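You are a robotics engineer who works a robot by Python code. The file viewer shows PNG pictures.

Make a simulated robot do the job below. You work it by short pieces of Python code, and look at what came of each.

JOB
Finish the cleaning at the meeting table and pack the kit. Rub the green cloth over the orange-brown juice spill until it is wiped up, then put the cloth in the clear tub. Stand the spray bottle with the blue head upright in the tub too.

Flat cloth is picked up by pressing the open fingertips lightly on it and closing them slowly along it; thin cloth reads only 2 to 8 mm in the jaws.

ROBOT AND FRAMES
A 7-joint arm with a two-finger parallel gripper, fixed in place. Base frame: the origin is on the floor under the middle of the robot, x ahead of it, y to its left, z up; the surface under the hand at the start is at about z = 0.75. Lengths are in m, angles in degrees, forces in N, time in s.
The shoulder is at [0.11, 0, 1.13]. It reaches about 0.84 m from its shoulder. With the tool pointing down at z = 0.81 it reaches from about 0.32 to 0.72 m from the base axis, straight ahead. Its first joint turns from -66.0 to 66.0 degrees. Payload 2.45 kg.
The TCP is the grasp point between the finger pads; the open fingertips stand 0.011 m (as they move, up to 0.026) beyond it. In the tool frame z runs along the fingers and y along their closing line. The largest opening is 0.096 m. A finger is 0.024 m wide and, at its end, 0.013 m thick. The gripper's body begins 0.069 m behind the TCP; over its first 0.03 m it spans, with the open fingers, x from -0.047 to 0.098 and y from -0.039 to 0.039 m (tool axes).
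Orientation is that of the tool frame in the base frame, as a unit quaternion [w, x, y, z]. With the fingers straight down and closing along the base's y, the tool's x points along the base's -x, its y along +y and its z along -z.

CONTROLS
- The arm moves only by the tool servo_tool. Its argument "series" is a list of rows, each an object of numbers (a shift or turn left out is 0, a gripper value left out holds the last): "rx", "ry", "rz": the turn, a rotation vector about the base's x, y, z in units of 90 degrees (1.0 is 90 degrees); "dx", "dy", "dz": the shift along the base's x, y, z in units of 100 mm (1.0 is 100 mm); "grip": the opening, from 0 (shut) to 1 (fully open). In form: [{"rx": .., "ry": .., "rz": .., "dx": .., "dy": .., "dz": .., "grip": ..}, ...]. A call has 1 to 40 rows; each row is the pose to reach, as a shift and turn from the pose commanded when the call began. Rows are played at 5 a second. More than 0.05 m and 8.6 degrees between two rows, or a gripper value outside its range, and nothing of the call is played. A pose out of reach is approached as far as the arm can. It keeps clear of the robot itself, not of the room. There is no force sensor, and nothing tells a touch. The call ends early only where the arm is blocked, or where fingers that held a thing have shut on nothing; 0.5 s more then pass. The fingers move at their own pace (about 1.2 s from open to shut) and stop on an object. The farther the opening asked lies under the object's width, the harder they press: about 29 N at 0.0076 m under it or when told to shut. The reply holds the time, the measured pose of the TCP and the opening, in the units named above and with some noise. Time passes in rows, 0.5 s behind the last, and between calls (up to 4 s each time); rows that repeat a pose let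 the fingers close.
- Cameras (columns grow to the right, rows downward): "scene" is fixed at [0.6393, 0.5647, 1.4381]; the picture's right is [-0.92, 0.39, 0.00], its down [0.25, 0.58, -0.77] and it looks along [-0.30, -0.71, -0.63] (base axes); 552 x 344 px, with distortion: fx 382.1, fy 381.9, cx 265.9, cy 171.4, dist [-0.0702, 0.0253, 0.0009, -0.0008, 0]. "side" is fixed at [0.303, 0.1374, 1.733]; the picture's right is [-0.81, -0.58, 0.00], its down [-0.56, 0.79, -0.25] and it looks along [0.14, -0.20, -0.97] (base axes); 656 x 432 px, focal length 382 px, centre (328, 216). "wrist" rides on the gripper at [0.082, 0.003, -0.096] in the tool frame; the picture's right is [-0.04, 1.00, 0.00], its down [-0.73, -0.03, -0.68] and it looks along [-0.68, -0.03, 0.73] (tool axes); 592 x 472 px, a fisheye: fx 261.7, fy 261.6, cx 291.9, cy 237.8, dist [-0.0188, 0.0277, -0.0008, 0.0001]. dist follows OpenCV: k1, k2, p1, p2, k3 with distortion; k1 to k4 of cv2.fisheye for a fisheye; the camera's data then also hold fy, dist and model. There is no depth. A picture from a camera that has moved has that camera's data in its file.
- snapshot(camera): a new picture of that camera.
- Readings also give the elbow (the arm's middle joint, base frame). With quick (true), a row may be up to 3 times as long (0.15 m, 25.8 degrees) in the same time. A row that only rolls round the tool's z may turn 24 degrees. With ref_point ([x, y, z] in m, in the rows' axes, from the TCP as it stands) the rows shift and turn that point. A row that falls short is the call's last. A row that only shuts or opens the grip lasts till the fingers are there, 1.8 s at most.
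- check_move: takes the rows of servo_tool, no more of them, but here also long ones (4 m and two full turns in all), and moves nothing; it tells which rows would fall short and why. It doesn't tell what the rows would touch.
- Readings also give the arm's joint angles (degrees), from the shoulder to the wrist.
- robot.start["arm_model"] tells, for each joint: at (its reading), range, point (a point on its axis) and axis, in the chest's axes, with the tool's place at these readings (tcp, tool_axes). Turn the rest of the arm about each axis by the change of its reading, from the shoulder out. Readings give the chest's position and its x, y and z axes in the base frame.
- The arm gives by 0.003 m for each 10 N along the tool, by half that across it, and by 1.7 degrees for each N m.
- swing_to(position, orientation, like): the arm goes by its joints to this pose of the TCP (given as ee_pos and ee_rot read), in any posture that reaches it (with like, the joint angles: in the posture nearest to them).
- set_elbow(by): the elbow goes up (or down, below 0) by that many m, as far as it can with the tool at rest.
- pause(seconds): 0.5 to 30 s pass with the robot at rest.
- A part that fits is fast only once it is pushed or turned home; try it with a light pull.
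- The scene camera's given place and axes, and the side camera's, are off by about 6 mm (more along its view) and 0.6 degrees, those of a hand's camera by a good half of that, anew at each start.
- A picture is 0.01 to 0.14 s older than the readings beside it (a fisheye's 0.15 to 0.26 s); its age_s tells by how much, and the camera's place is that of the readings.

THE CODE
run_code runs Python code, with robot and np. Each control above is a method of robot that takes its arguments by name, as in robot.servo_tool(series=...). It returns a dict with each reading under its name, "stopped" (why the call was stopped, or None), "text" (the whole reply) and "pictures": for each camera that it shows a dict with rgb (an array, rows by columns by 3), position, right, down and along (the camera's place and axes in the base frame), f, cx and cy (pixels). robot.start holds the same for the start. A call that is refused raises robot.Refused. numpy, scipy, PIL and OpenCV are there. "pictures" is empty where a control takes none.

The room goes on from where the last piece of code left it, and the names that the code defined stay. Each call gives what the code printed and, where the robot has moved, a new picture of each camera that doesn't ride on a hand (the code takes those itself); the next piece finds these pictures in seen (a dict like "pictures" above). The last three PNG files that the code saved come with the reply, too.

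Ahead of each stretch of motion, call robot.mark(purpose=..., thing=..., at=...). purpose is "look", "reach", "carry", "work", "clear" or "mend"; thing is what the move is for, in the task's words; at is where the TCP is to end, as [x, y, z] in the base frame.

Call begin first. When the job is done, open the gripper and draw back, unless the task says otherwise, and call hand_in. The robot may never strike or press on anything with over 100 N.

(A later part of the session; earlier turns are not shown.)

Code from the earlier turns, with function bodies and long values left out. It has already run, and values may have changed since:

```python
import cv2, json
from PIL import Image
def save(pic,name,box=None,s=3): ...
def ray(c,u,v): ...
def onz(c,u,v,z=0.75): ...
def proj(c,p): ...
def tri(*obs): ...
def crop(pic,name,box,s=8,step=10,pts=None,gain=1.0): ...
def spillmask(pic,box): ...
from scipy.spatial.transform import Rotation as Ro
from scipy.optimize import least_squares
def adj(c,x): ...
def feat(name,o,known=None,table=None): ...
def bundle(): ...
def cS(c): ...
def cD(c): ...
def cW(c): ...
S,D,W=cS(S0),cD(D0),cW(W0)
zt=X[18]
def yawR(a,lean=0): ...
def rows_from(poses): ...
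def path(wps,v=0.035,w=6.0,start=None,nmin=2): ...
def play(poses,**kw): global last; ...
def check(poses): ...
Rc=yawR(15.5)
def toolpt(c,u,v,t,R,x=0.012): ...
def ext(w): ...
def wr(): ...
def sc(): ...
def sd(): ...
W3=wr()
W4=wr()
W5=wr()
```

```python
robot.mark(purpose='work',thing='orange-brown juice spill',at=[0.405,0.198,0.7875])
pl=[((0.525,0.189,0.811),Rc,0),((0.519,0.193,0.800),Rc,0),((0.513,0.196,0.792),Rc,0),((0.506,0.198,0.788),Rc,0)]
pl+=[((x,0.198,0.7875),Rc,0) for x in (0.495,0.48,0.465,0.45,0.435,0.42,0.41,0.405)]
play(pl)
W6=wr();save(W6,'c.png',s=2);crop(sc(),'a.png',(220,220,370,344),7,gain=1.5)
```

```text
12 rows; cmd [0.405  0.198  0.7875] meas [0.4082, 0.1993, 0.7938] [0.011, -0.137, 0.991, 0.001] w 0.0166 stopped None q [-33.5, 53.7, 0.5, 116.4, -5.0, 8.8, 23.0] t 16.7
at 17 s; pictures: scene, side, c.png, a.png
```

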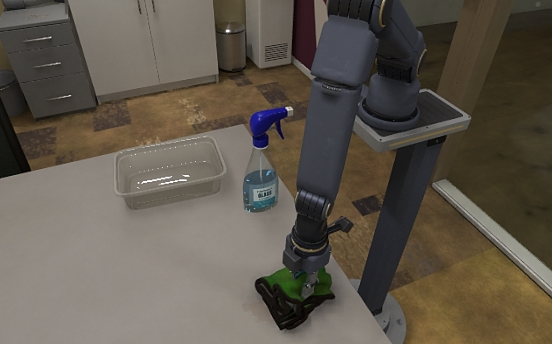

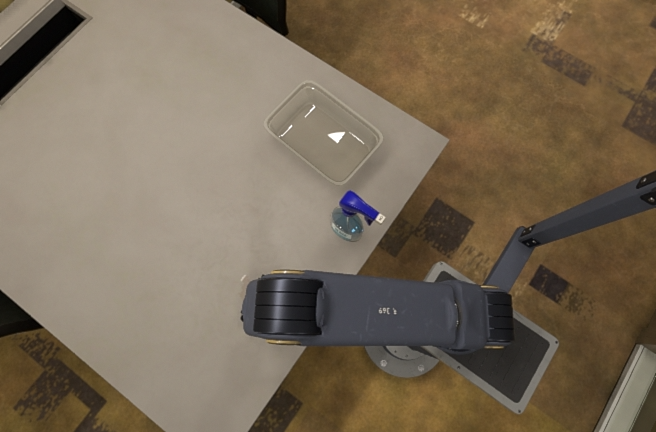

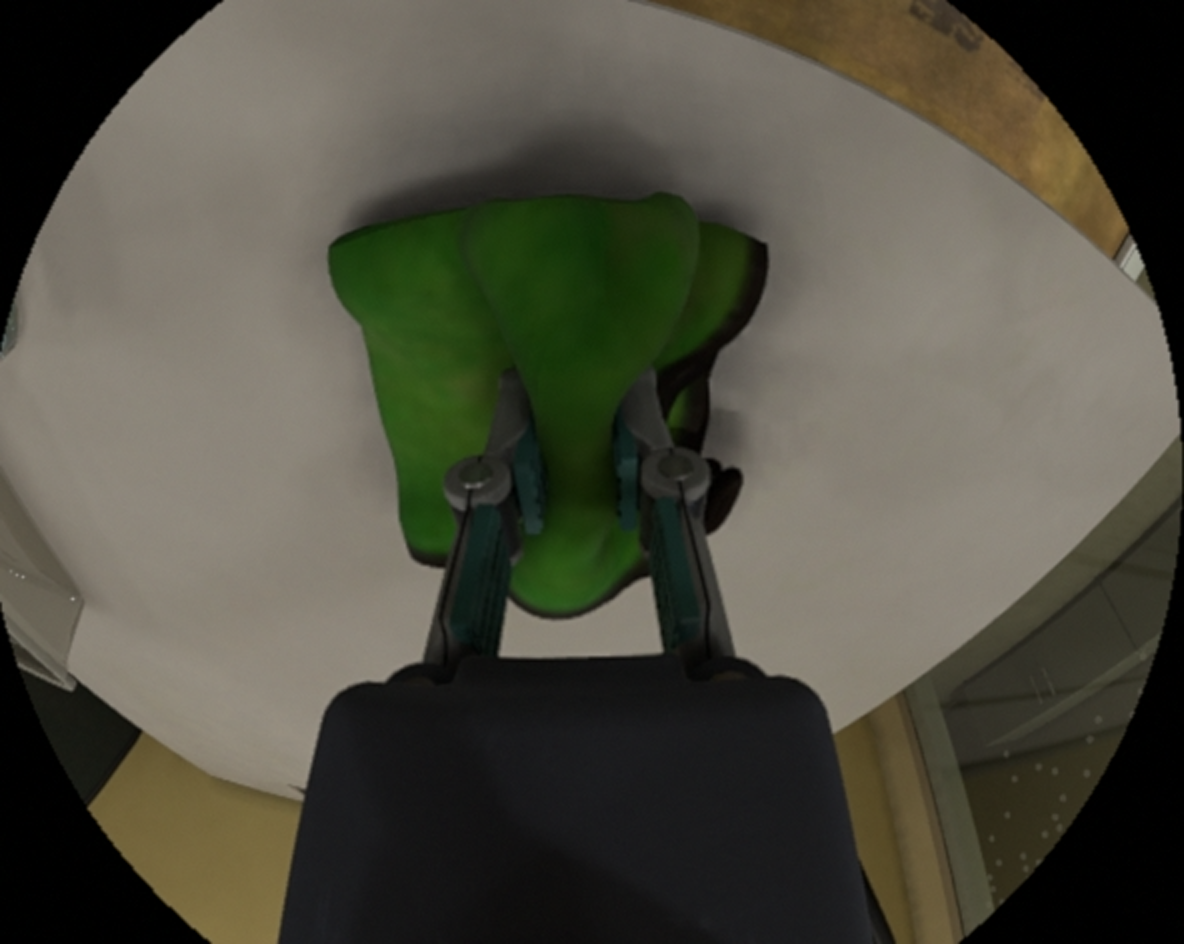

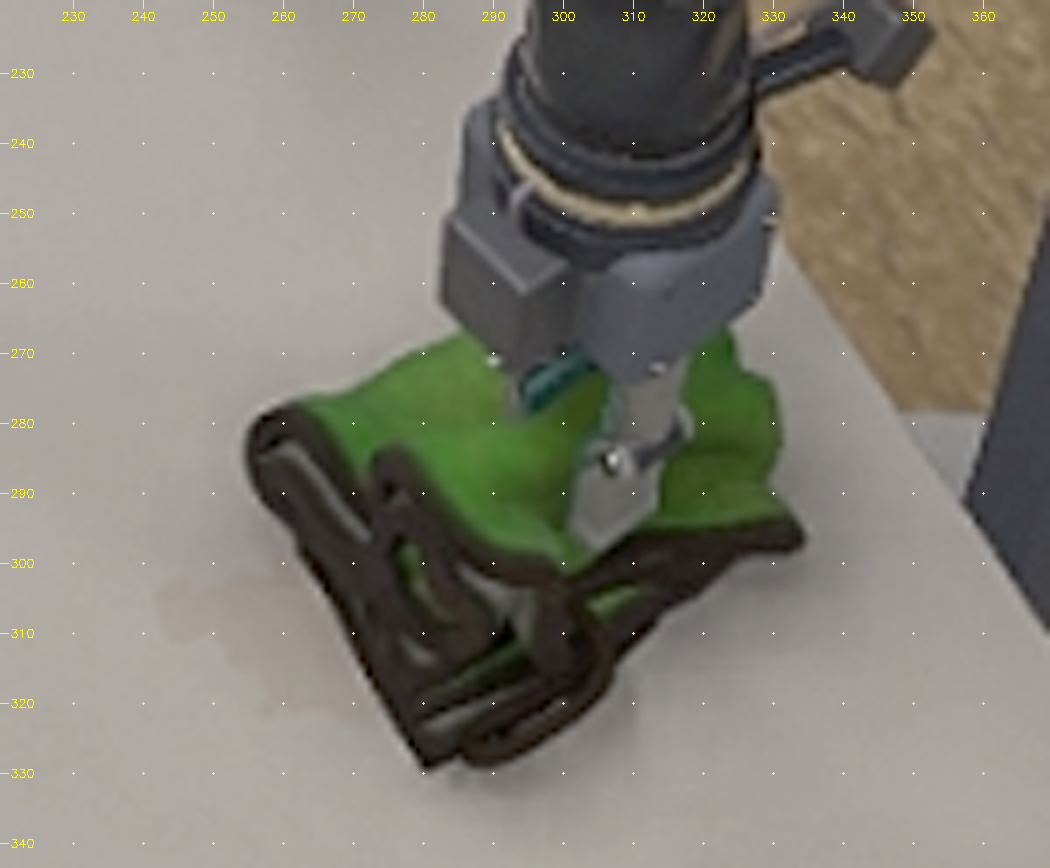

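```python
print([onz(S,u,v,zt) for u,v in [(242,303),(243,311),(257,322),(272,322),(262,300)]])
zw=0.790
robot.mark(purpose='work',thing='orange-brown juice spill',at=[0.585,0.19,zw])
xy=[(0.412,0.212),(0.44,0.219),(0.51,0.217),(0.535,0.198),(0.51,0.179),(0.43,0.177),(0.398,0.187),(0.425,0.199),(0.52,0.198),(0.585,0.19)]
pl=path([((x,y,zw),Rc,0) for x,y in xy],v=0.016)
print(len(pl))
play(pl)
W7=wr();save(W7,'c.png',s=2);S7=sc();crop(S7,'a.png',(170,220,370,344),6,gain=1.2)
def chroma(pic,box,name,s=6):
    im=pic['rgb'].astype(float)[box[1]:box[3],box[0]:box[2]]
    im=cv2.GaussianBlur(im,(0,0),1.0);c=(im[...,0]-im[...,2])/(im.sum(2)/3+1);c-=np.median(c)
    save(np.clip(128+c*1500,0,255).astype(np.uint8),name,s=s)
chroma(S7,(170,220,370,344),'b.png')
```

```text
[array([0.5252, 0.1685, 0.7476]), array([0.5293, 0.1858, 0.7476]), array([0.5123, 0.2178, 0.7476]), array([0.4856, 0.2286, 0.7476]), array([0.4857, 0.1773, 0.7476])]
33
33 rows; cmd [0.585 0.19  0.79 ] meas [0.5836, 0.1914, 0.7947] [-0.001, -0.135, 0.991, 0.002] w 0.0166 stopped None q [-18.7, 67.2, 5.4, 75.4, -7.9, 37.8, 11.4] t 24.1
at 24 s; pictures: scene, side, c.png, a.png, b.png
```

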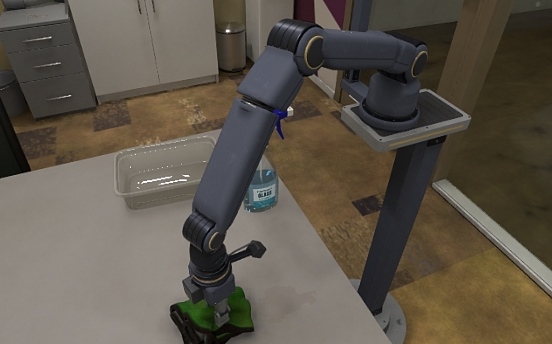

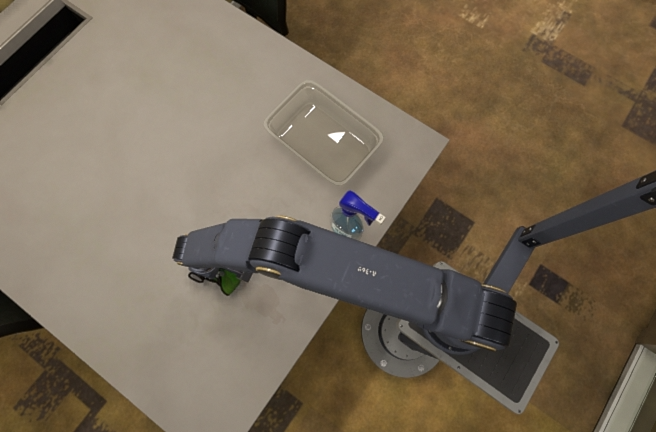

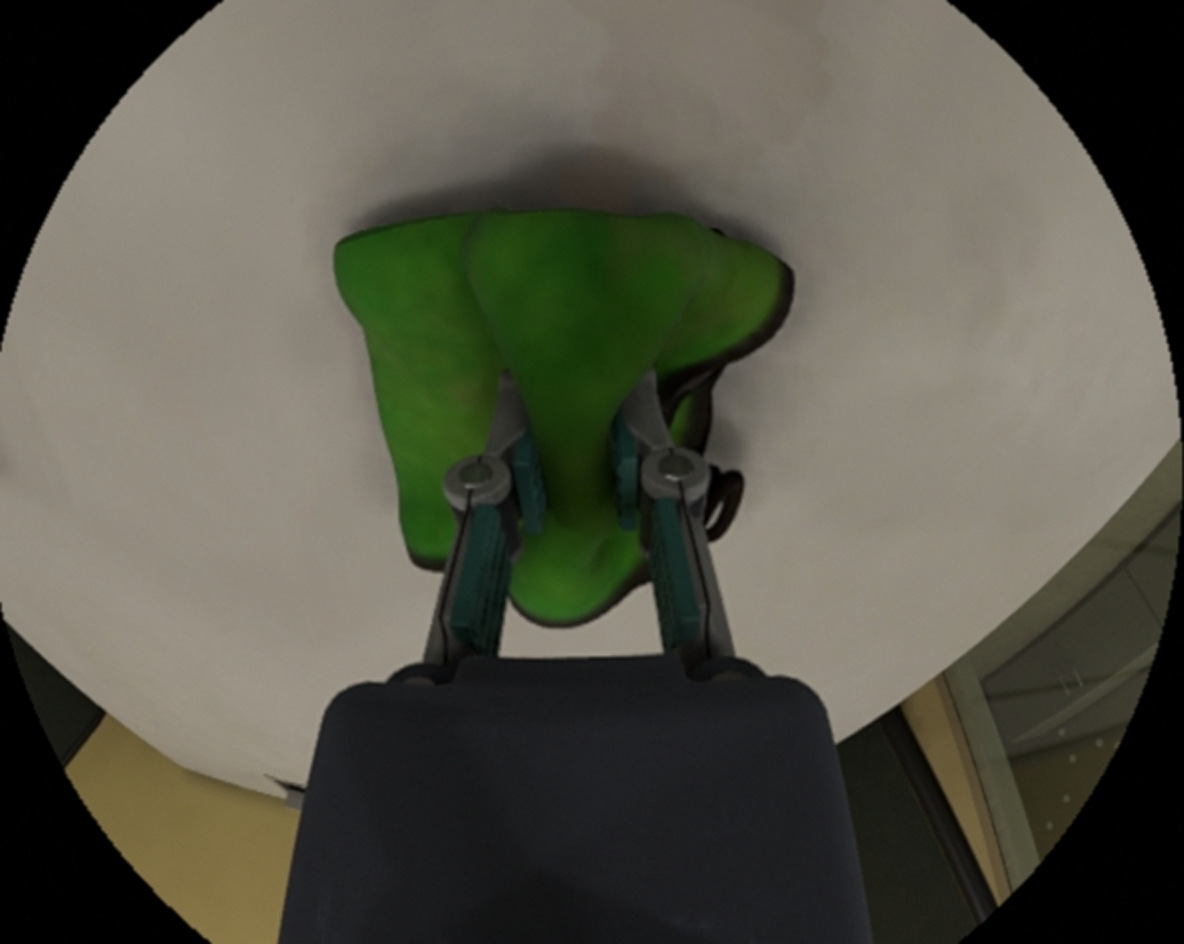

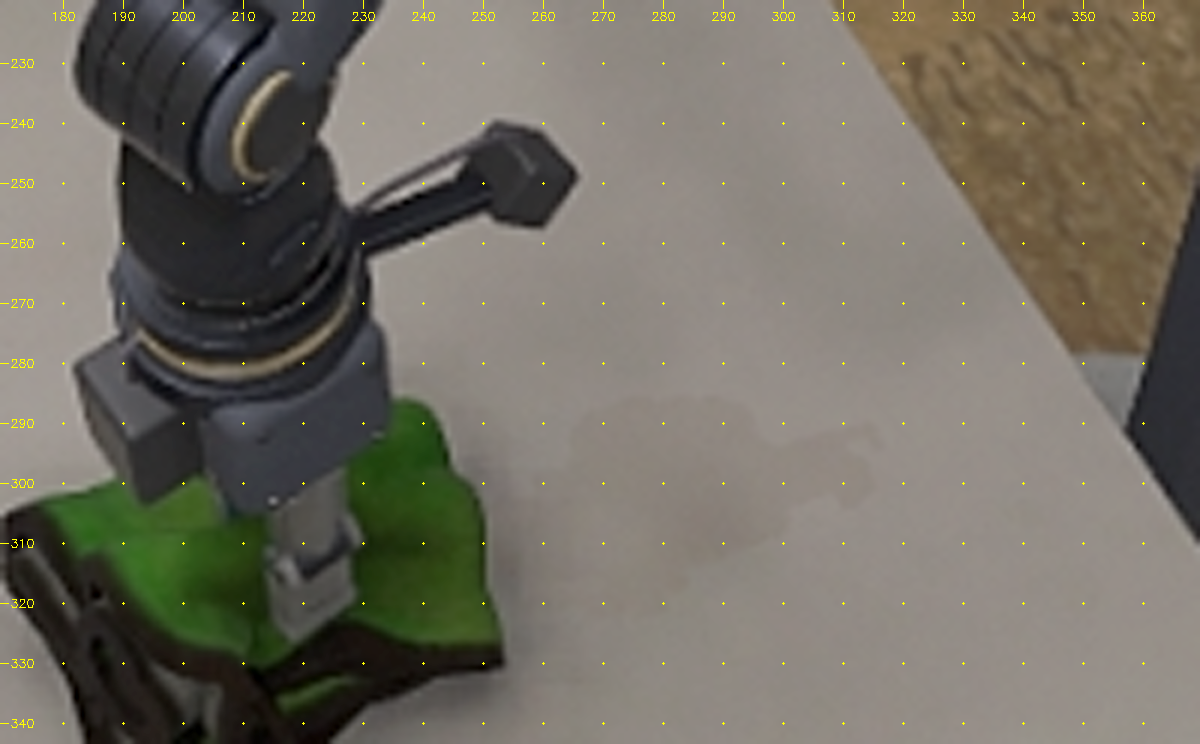

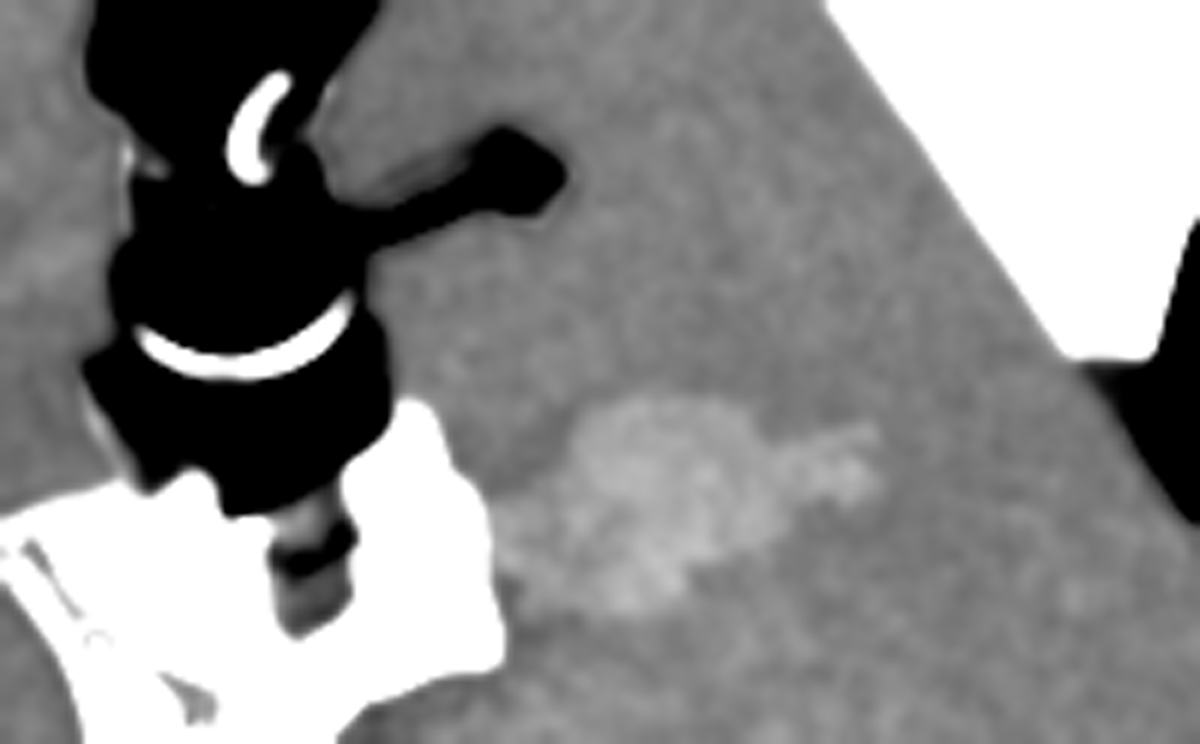

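```python
def avg(cam,n=6):
    f={'scene':sc,'side':sd,'wrist':wr}[cam];ps=[f() for i in range(n)];c=dict(ps[0]);c['rgbf']=np.mean([p['rgb'].astype(float) for p in ps],0);c['rgb']=c['rgbf'].round().astype(np.uint8);return c
xs=np.arange(0.32,0.68,0.002);ys=np.arange(0.08,0.30,0.002)
def top(c,z=None,xs=xs,ys=ys):
    uv=np.array([[proj(c,(x,y,z or zt)) for x in xs] for y in ys[::-1]],np.float32)
    return cv2.remap(c.get('rgbf',c['rgb']).astype(np.float32),uv[...,0],uv[...,1],cv2.INTER_LINEAR)
def film(c,name):
    im=top(c);ch=(im[...,0]-im[...,2])/(im.sum(2)/3+1);ch-=np.median(ch[80:100,20:70])
    o=cv2.resize(np.clip(100+ch*2500,0,255).astype(np.uint8),None,fx=6,fy=6,interpolation=cv2.INTER_CUBIC);o=np.dstack([o]*3).copy()
    for x in np.arange(0.35,0.68,0.05):
        for y in np.arange(0.1,0.3,0.05):
            p=(int((x-xs[0])/0.002*6+3),int((ys[-1]-y)/0.002*6+3));cv2.circle(o,p,2,(255,0,0),-1);cv2.putText(o,'%.2f,%.2f'%(x,y),p,0,.35,(255,0,0),1)
    Image.fromarray(o).save(name);return ch
S7=avg('scene');f7=film(S7,'a.png');W7=avg('wrist');film(W7,'b.png');film(S,'c.png')
def fm(f,x,y): 
    i=int((ys[-1]-y)/.002);j=int((x-xs[0])/.002);return round(float(f[i-3:i+4,j-3:j+4].mean()),4)
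probe=[(0.45,0.17),(0.45,0.2),(0.48,0.215),(0.5,0.19),(0.395,0.21)]
print([fm(f7,*p) for p in probe])
```

```text
[0.0106, 0.0124, 0.0187, 0.0024, 0.0165]
at 29 s; pictures: a.png, b.png, c.png
```

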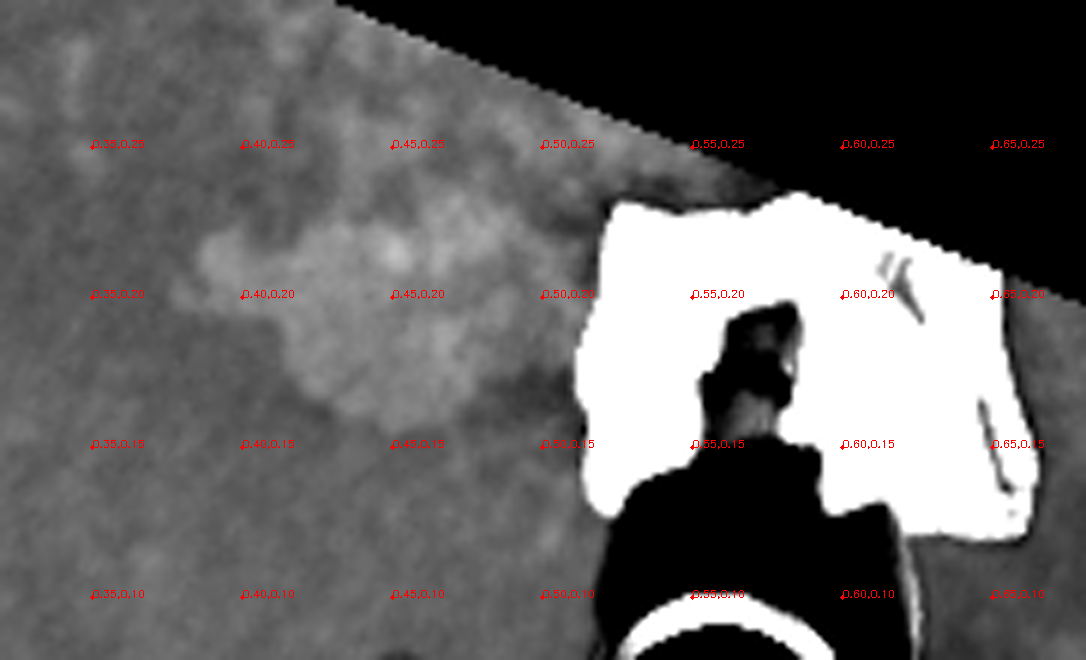

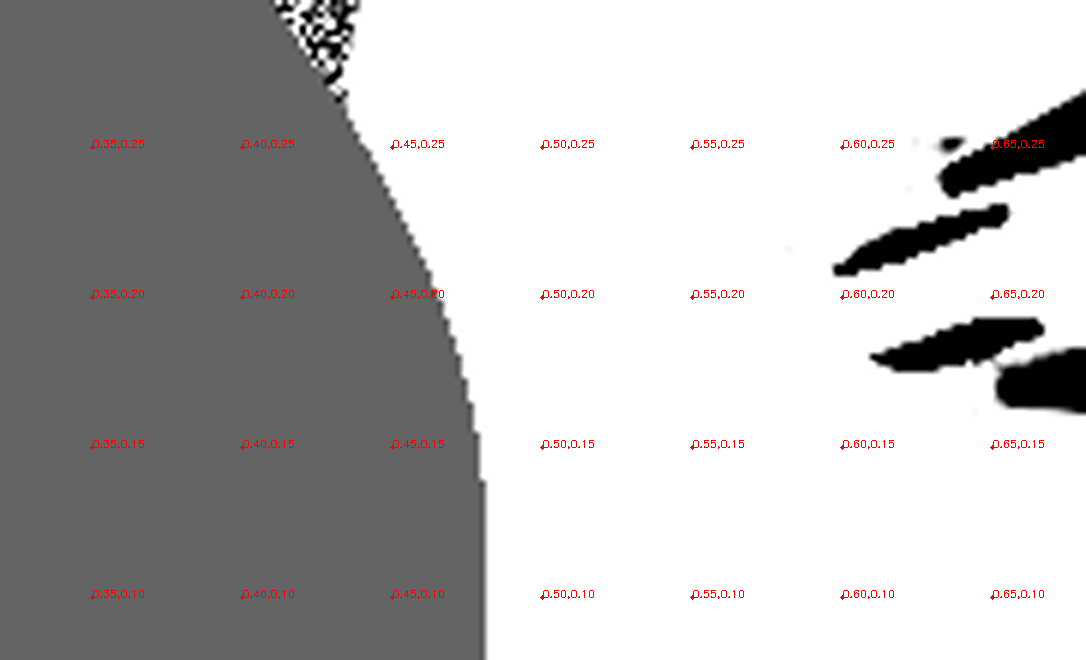

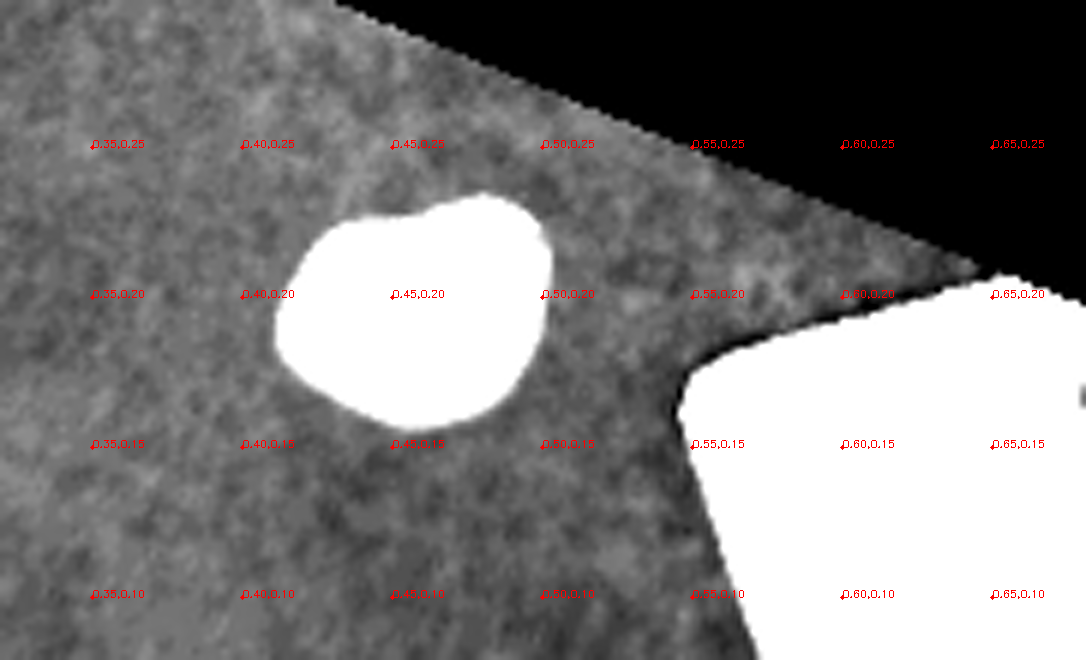

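```python
S8=avg('scene');f8=film(S8,'a.png');print([fm(f8,*p) for p in probe])
crop(S8,'b.png',(170,220,370,344),6,gain=1.2);chroma(S8,(170,220,370,344),'c.png')
```

```text
[0.005, 0.0076, 0.0097, -0.0073, 0.0079]
at 33 s; pictures: a.png, b.png, c.png
```

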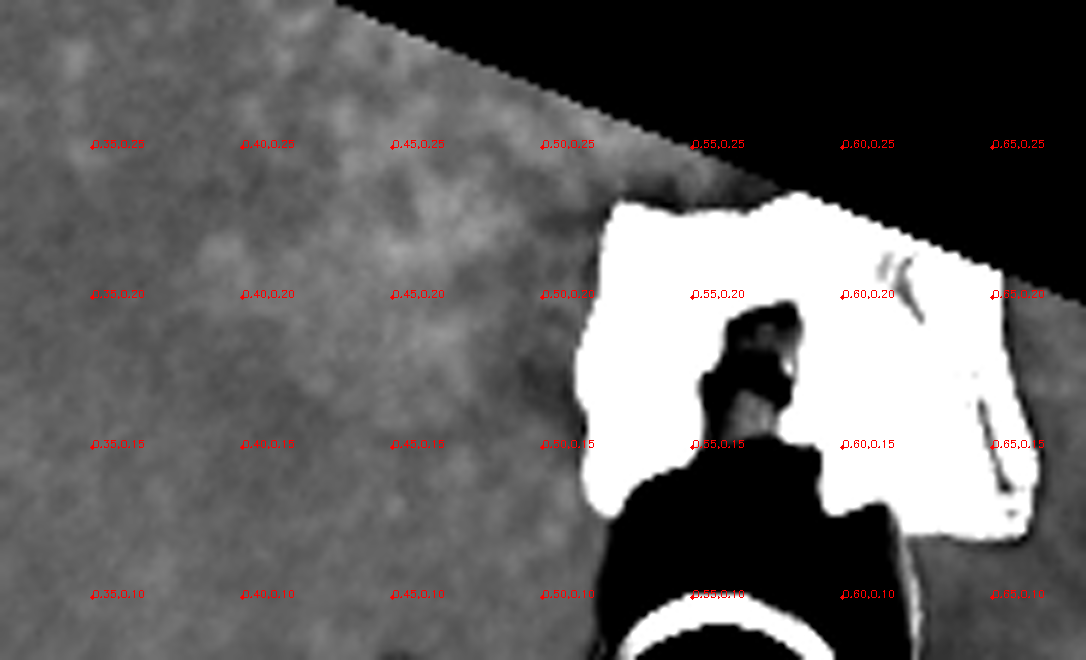

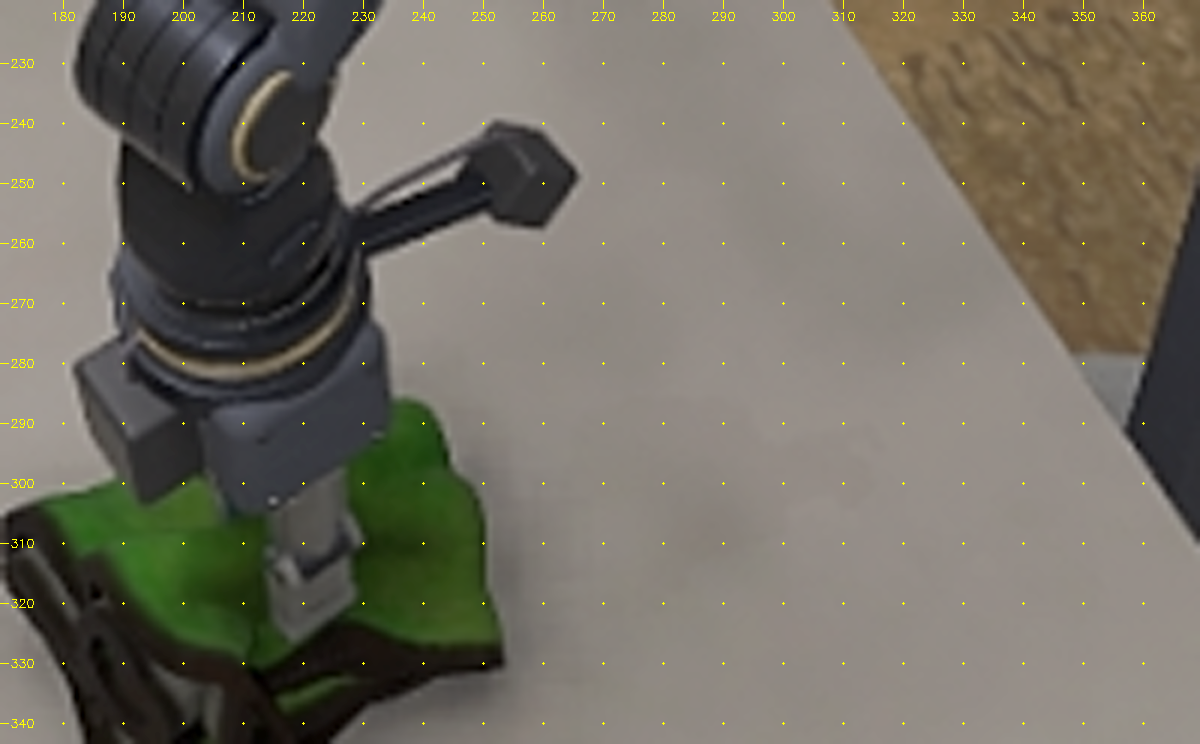

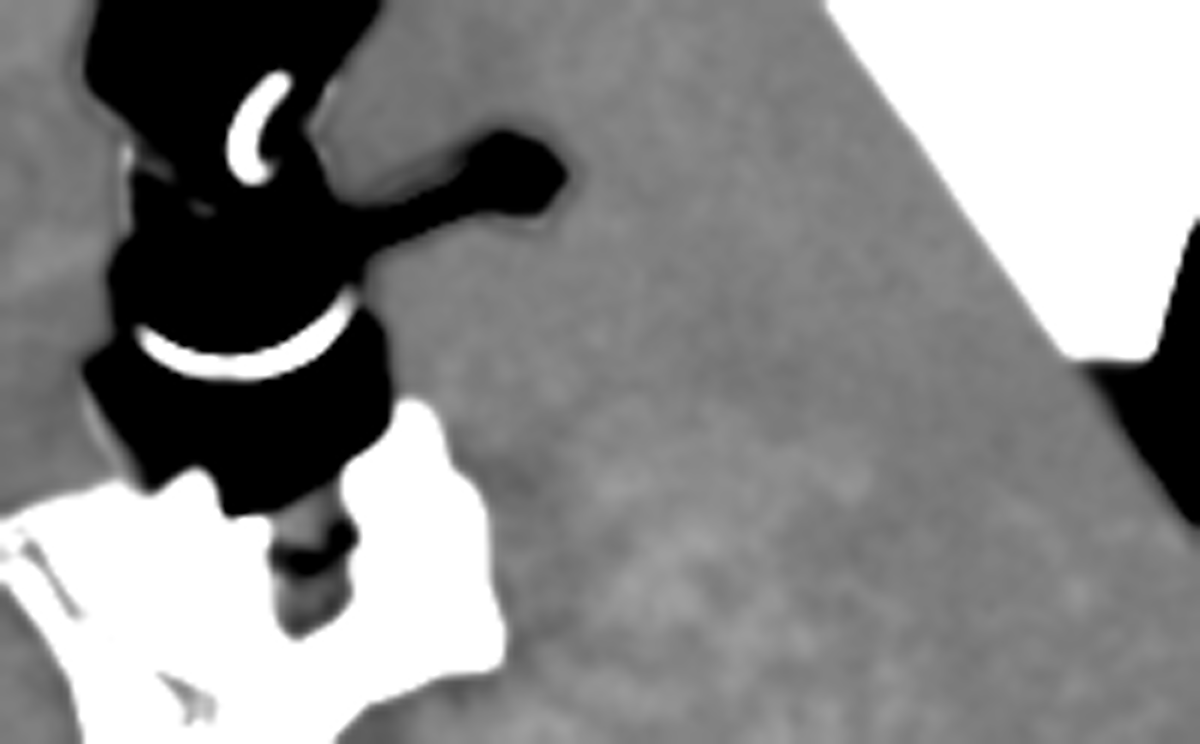

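```python
D8=avg('side')
def rrect(c,yaw,a,b,r,z,n=5):
    pts=[]
    for k,(sx,sy) in enumerate([(1,1),(-1,1),(-1,-1),(1,-1)]):
        for t in np.linspace(0,90,n):
            an=np.radians(90*k+t);pts.append([sx*(a-r)+r*np.cos(an),sy*(b-r)+r*np.sin(an)])
    for t in np.linspace(-.7,.7,5): pts+=[[t*a,b],[t*a,-b],[a,t*b*.8],[-a,t*b*.8]]
    R=Ro.from_euler('z',yaw,degrees=True)
    return [R.apply([x,y,0])+[c[0],c[1],z] for x,y in pts]
# outer rim edge pixels
rim=[(S,[(113.3,170),(113.5,185),(121,195.7),(150,192),(180,185.3),(210,178.5),(225.5,170),(221,156),(216,142),(190,137.5),(160,143),(130,148.7)]),
(D,[(263.7,122),(275,106),(290,91),(307,79.7),(325,88.5),(340,101),(382.3,138),(372,155),(355,174),(339,184.5),(320,174),(300,158),(280,141)]),
(W,[(260,117),(230,118),(290,116.5),(317,122),(320.3,140),(317.5,180),(313,220),(305,250),(280,252.7),(240,251),(217,247),(204,205),(196.5,160),(197,124)])]
def sdf(p,c,yaw,a,b,r):
    q=Ro.from_euler('z',-yaw,degrees=True).apply([p[0]-c[0],p[1]-c[1],0])[:2];d=np.abs(q)-[a-r,b-r]
    return np.linalg.norm(np.maximum(d,0))+min(max(d),0)-r
s=least_squares(lambda x:[sdf(onz(c,u,v,x[6]),x[:2],*x[2:6]) for c,l in rim for u,v in l],[.58,-.235,-4.7,.135,.09,.025,.824]);T=s.x;print(T,np.abs(s.fun).max(),s.fun.std())
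pts=rrect(T[:2],*T[2:7])+rrect(T[:2],T[2],.114,.069,.02,zt+.002)
crop(S,'a.png',(105,125,235,220),9,gain=1.2,pts=pts);crop(D8,'b.png',(255,70,395,195),8,gain=1.,pts=pts);crop(W,'c.png',(185,105,335,260),7,gain=1.2,pts=pts)
```

```text
[ 0.5808 -0.2364 -4.4407  0.1374  0.0958  0.0319  0.822 ] 0.0047036071054371575 0.0018656461897287606
at 37 s; pictures: a.png, b.png, c.png
```

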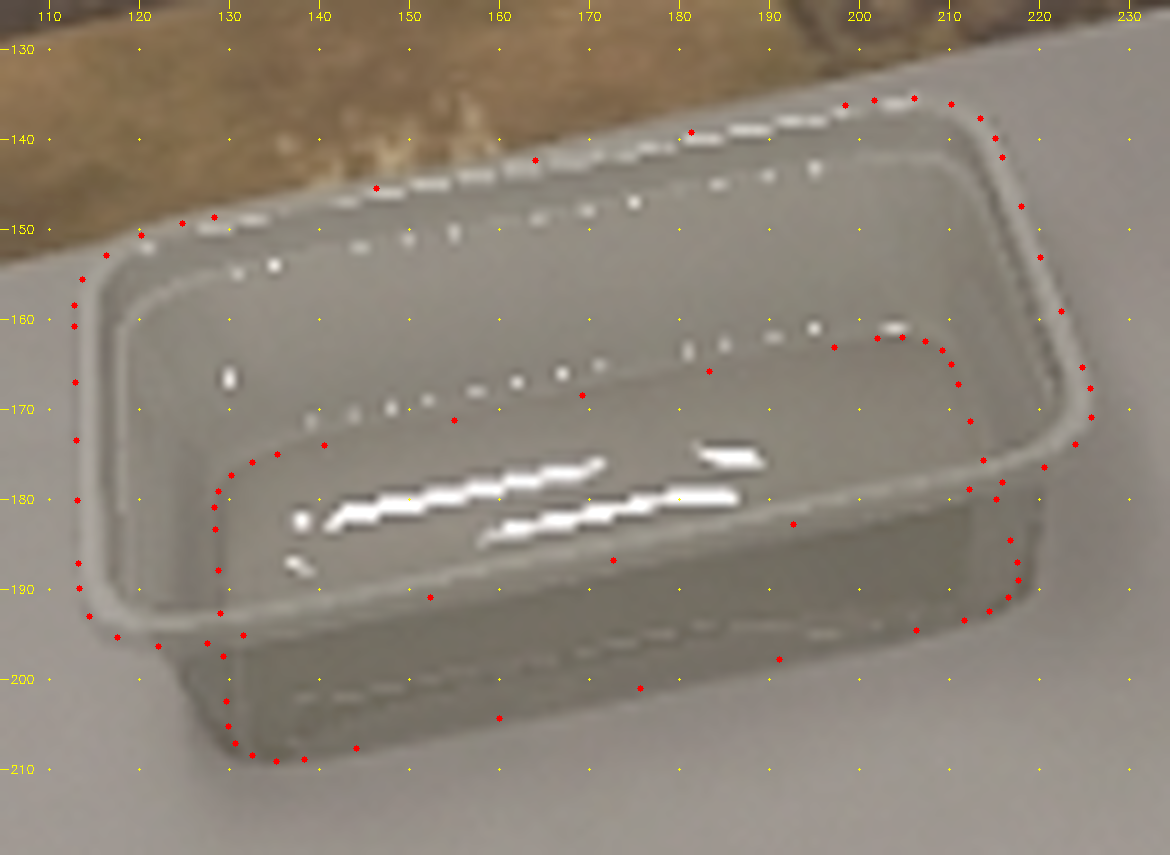

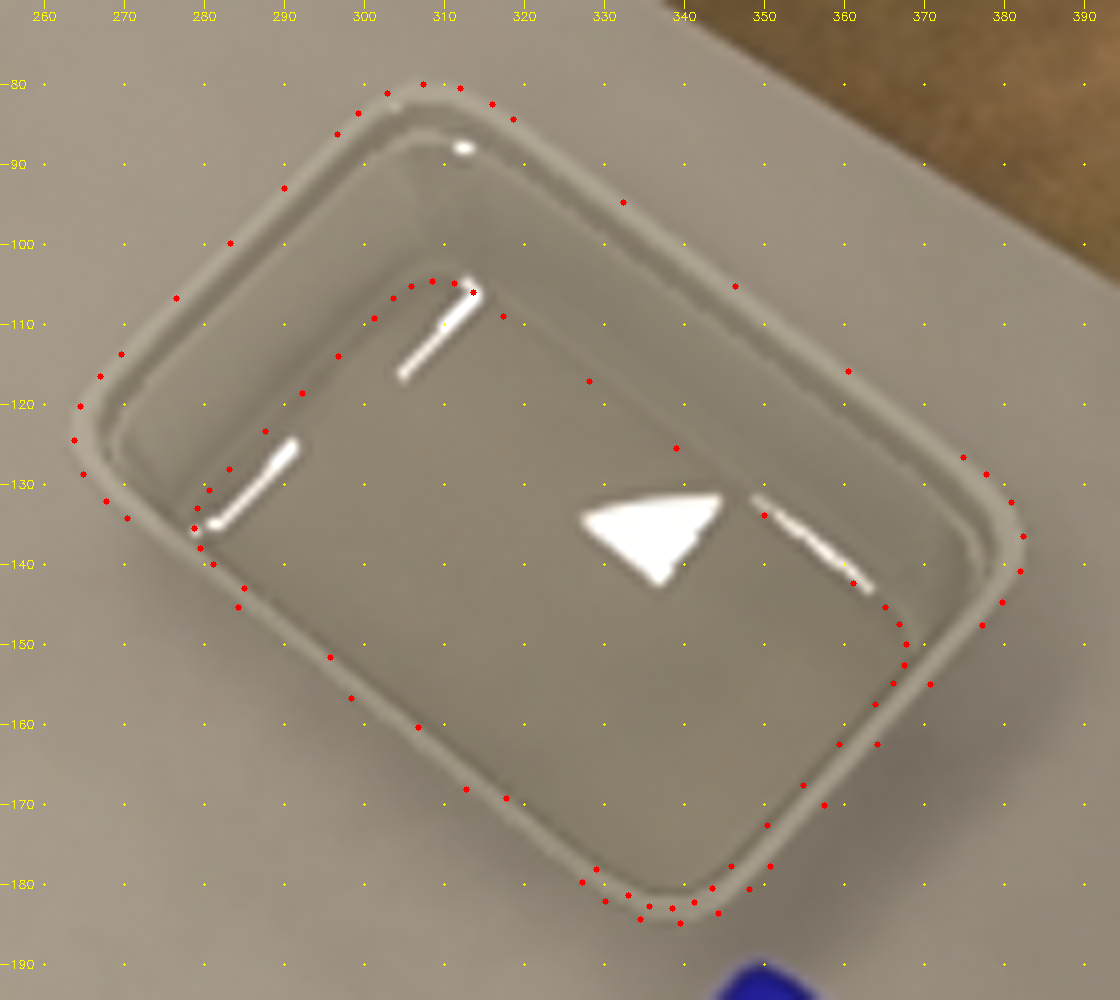

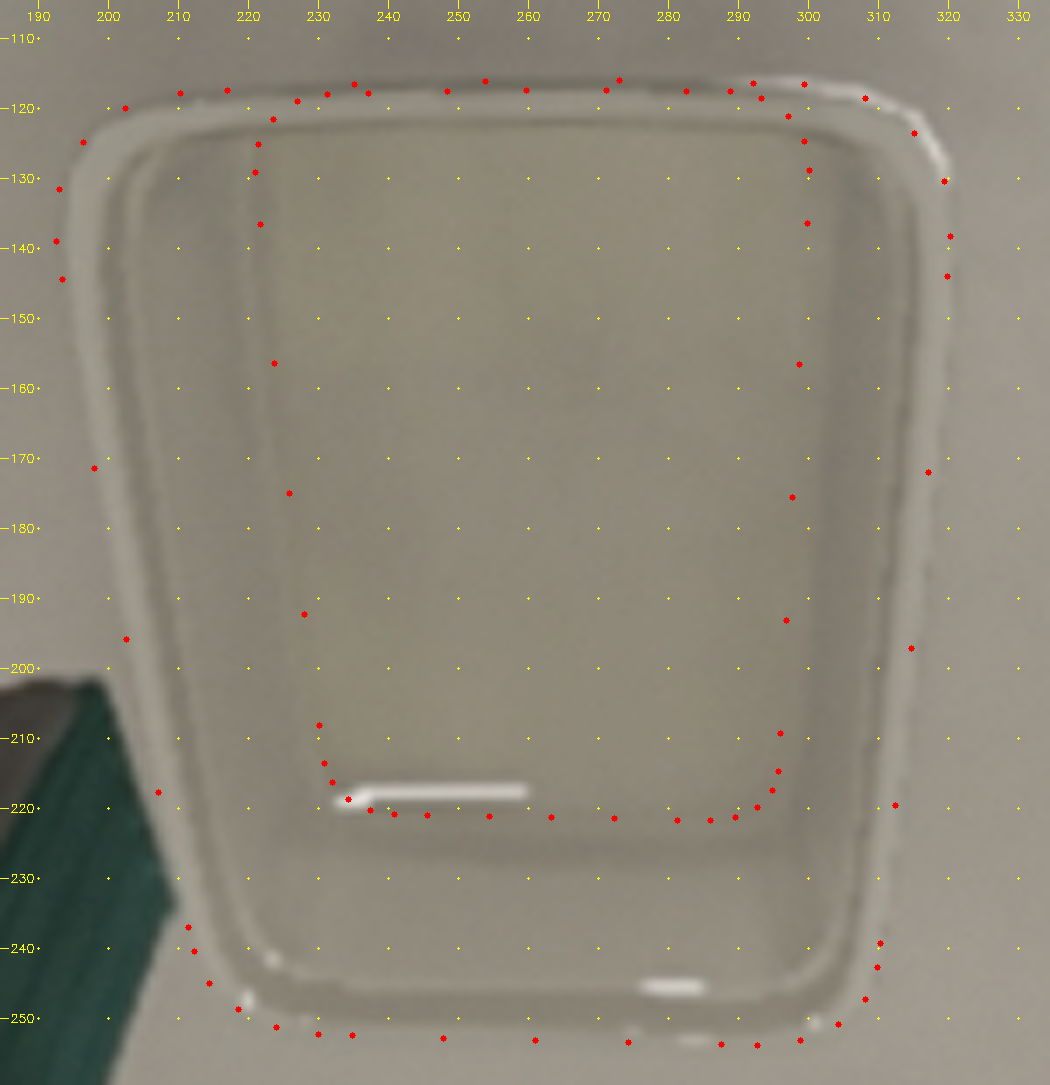

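```python
print('collar',tri((S,260.2,140.5),(W,396,96),(D,348.5,208)))
print('head back top',tri((S,252.5,114),(D,344,196),(W,428,136.5)))
print('nozzle front',tri((S,291.3,107.7),(D,383.3,220),(W,446,18.5)))
print('nozzle rear top',tri((S,286,108.5),(D,376.7,215.5),(W,443,38.5)))
bc=np.array([0.392,-0.068])
def ell(c,a,b,z,yaw=0,n=24): return [Ro.from_euler('z',yaw,degrees=True).apply([a*np.cos(t),b*np.sin(t),0])+[c[0],c[1],z] for t in np.linspace(0,2*np.pi,n,endpoint=False)]
bc=tri((S,260.2,140.5),(W,396,96),(D,348.5,208))[0][:2]
pts=ell(bc,.044,.029,zt+.003)+ell(bc,.045,.03,zt+.095)+ell(bc,.017,.017,0.94)
crop(S,'a.png',(230,95,305,220),9,gain=1.3,pts=pts);crop(D,'b.png',(320,180,395,250),12,gain=1.3,pts=pts);crop(W,'c.png',(325,10,465,150),7,gain=1.3,pts=pts)
tc=np.array(last['ee_pos'])
for n,uv,z in [('nearL',(335,245),.765),('nearmid',(570,210),.78),('nearR',(792,275),.76),('farL',(415,565),.77),('farmid',(560,627),.785),('loop',(735,530),.76)]:
    print(n,Ro.from_euler('z',-15.5,degrees=True).apply(onz(W7,uv[0]/2,uv[1]/2,z)-tc))
```

```text
collar (array([ 0.3905, -0.0728,  0.9479]), [0.0016, 0.0019, 0.0029])
head back top (array([ 0.405 , -0.0709,  1.0181]), [0.003, 0.0034, 0.0026])
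nozzle front (array([ 0.3177, -0.0719,  1.0169]), [0.0004, 0.0006, 0.0004])
nozzle rear top (array([ 0.3315, -0.0721,  1.0173]), [0.0014, 0.0011, 0.0004])
nearL [-0.0545 -0.0616 -0.0297]
nearmid [-0.0596  0.0011 -0.0147]
nearR [-0.0371  0.0612 -0.0347]
farL [ 0.0721 -0.0692 -0.0247]
farmid [ 0.0946 -0.0121 -0.0097]
loop [ 0.0684  0.059  -0.0347]
at 37 s; pictures: a.png, b.png, c.png
```

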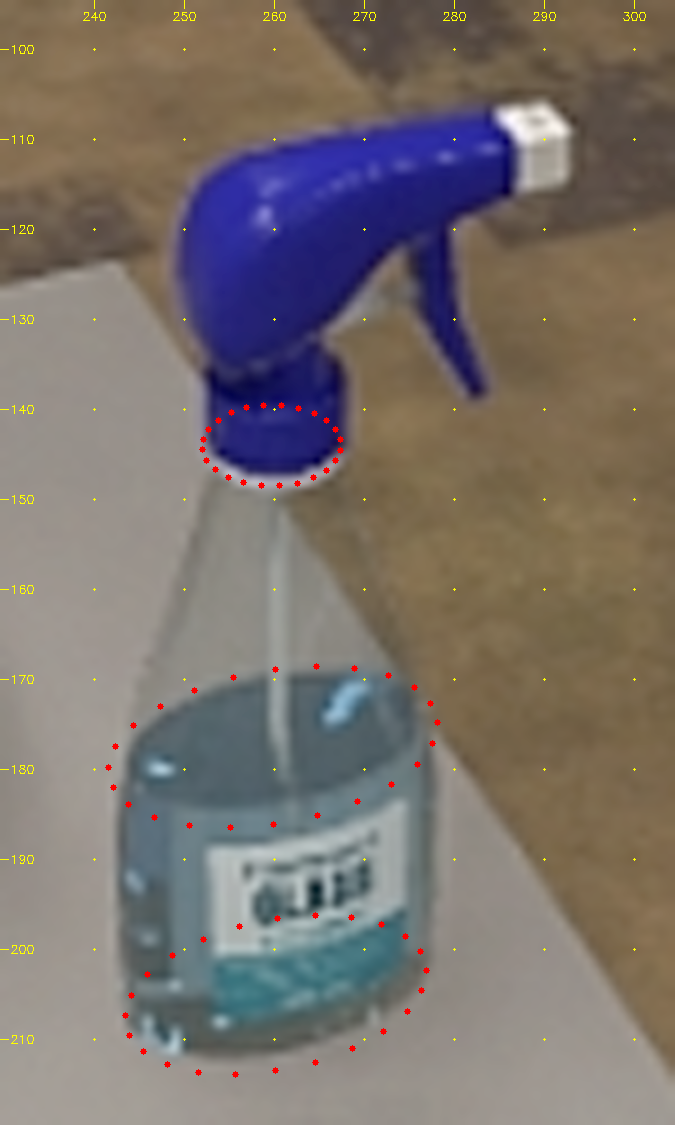

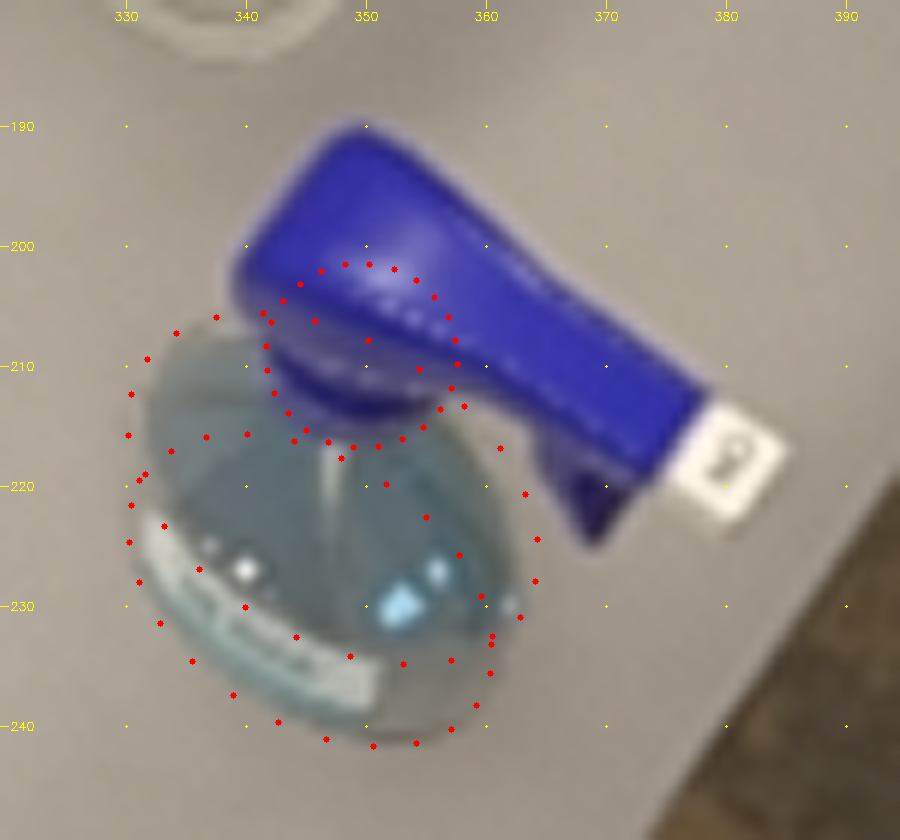

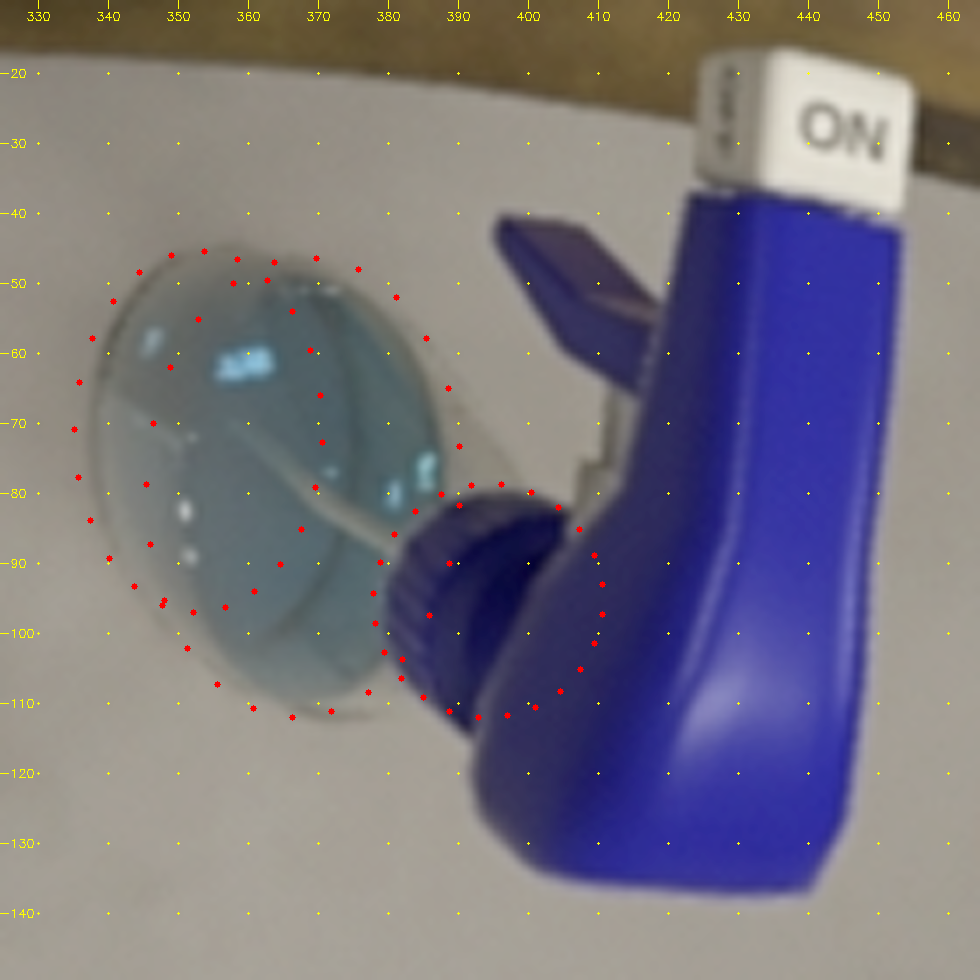

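```python
Rt=yawR(-4.4)
def tubp(a,b,z): return Ro.from_euler('z',T[2],degrees=True).apply([a,b,0])+[T[0],T[1],z]
def totub(p): return Ro.from_euler('z',-T[2],degrees=True).apply(np.array(p)-[T[0],T[1],0])
g=tubp(0.043,0.002,0.925);print(g)
robot.mark(purpose='carry',thing='green cloth',at=[float(v) for v in tubp(0.043,0.002,0.80)])
pl=path([((0.587,0.186,0.83),Rc,0),((0.60,0.09,0.915),yawR(11),0),((0.615,-0.10,0.945),yawR(2),0),(g,Rt,0)],v=0.036)
play(pl)
W9=wr();pts=rrect(T[:2],*T[2:7])+rrect(T[:2],T[2],.114,.069,.02,zt+.002)
crop(W9,'c.png',(100,0,490,340),3,step=20,gain=1.3,pts=pts);S9=sc();crop(S9,'a.png',(90,80,240,220),7,gain=1.5);D9=sd();crop(D9,'b.png',(235,40,395,195),6,gain=1.3)
```

```text
[ 0.6238 -0.2377  0.925 ]
17 rows; cmd [ 0.6238 -0.2377  0.925 ] meas [0.6244, -0.2378, 0.9254] [0.0, 0.037, 0.999, 0.001] w 0.0164 stopped None q [26.2, 60.3, 2.6, 59.5, -2.4, 60.4, -19.4] t 40.8
at 42 s; pictures: scene, side, c.png, a.png, b.png
```

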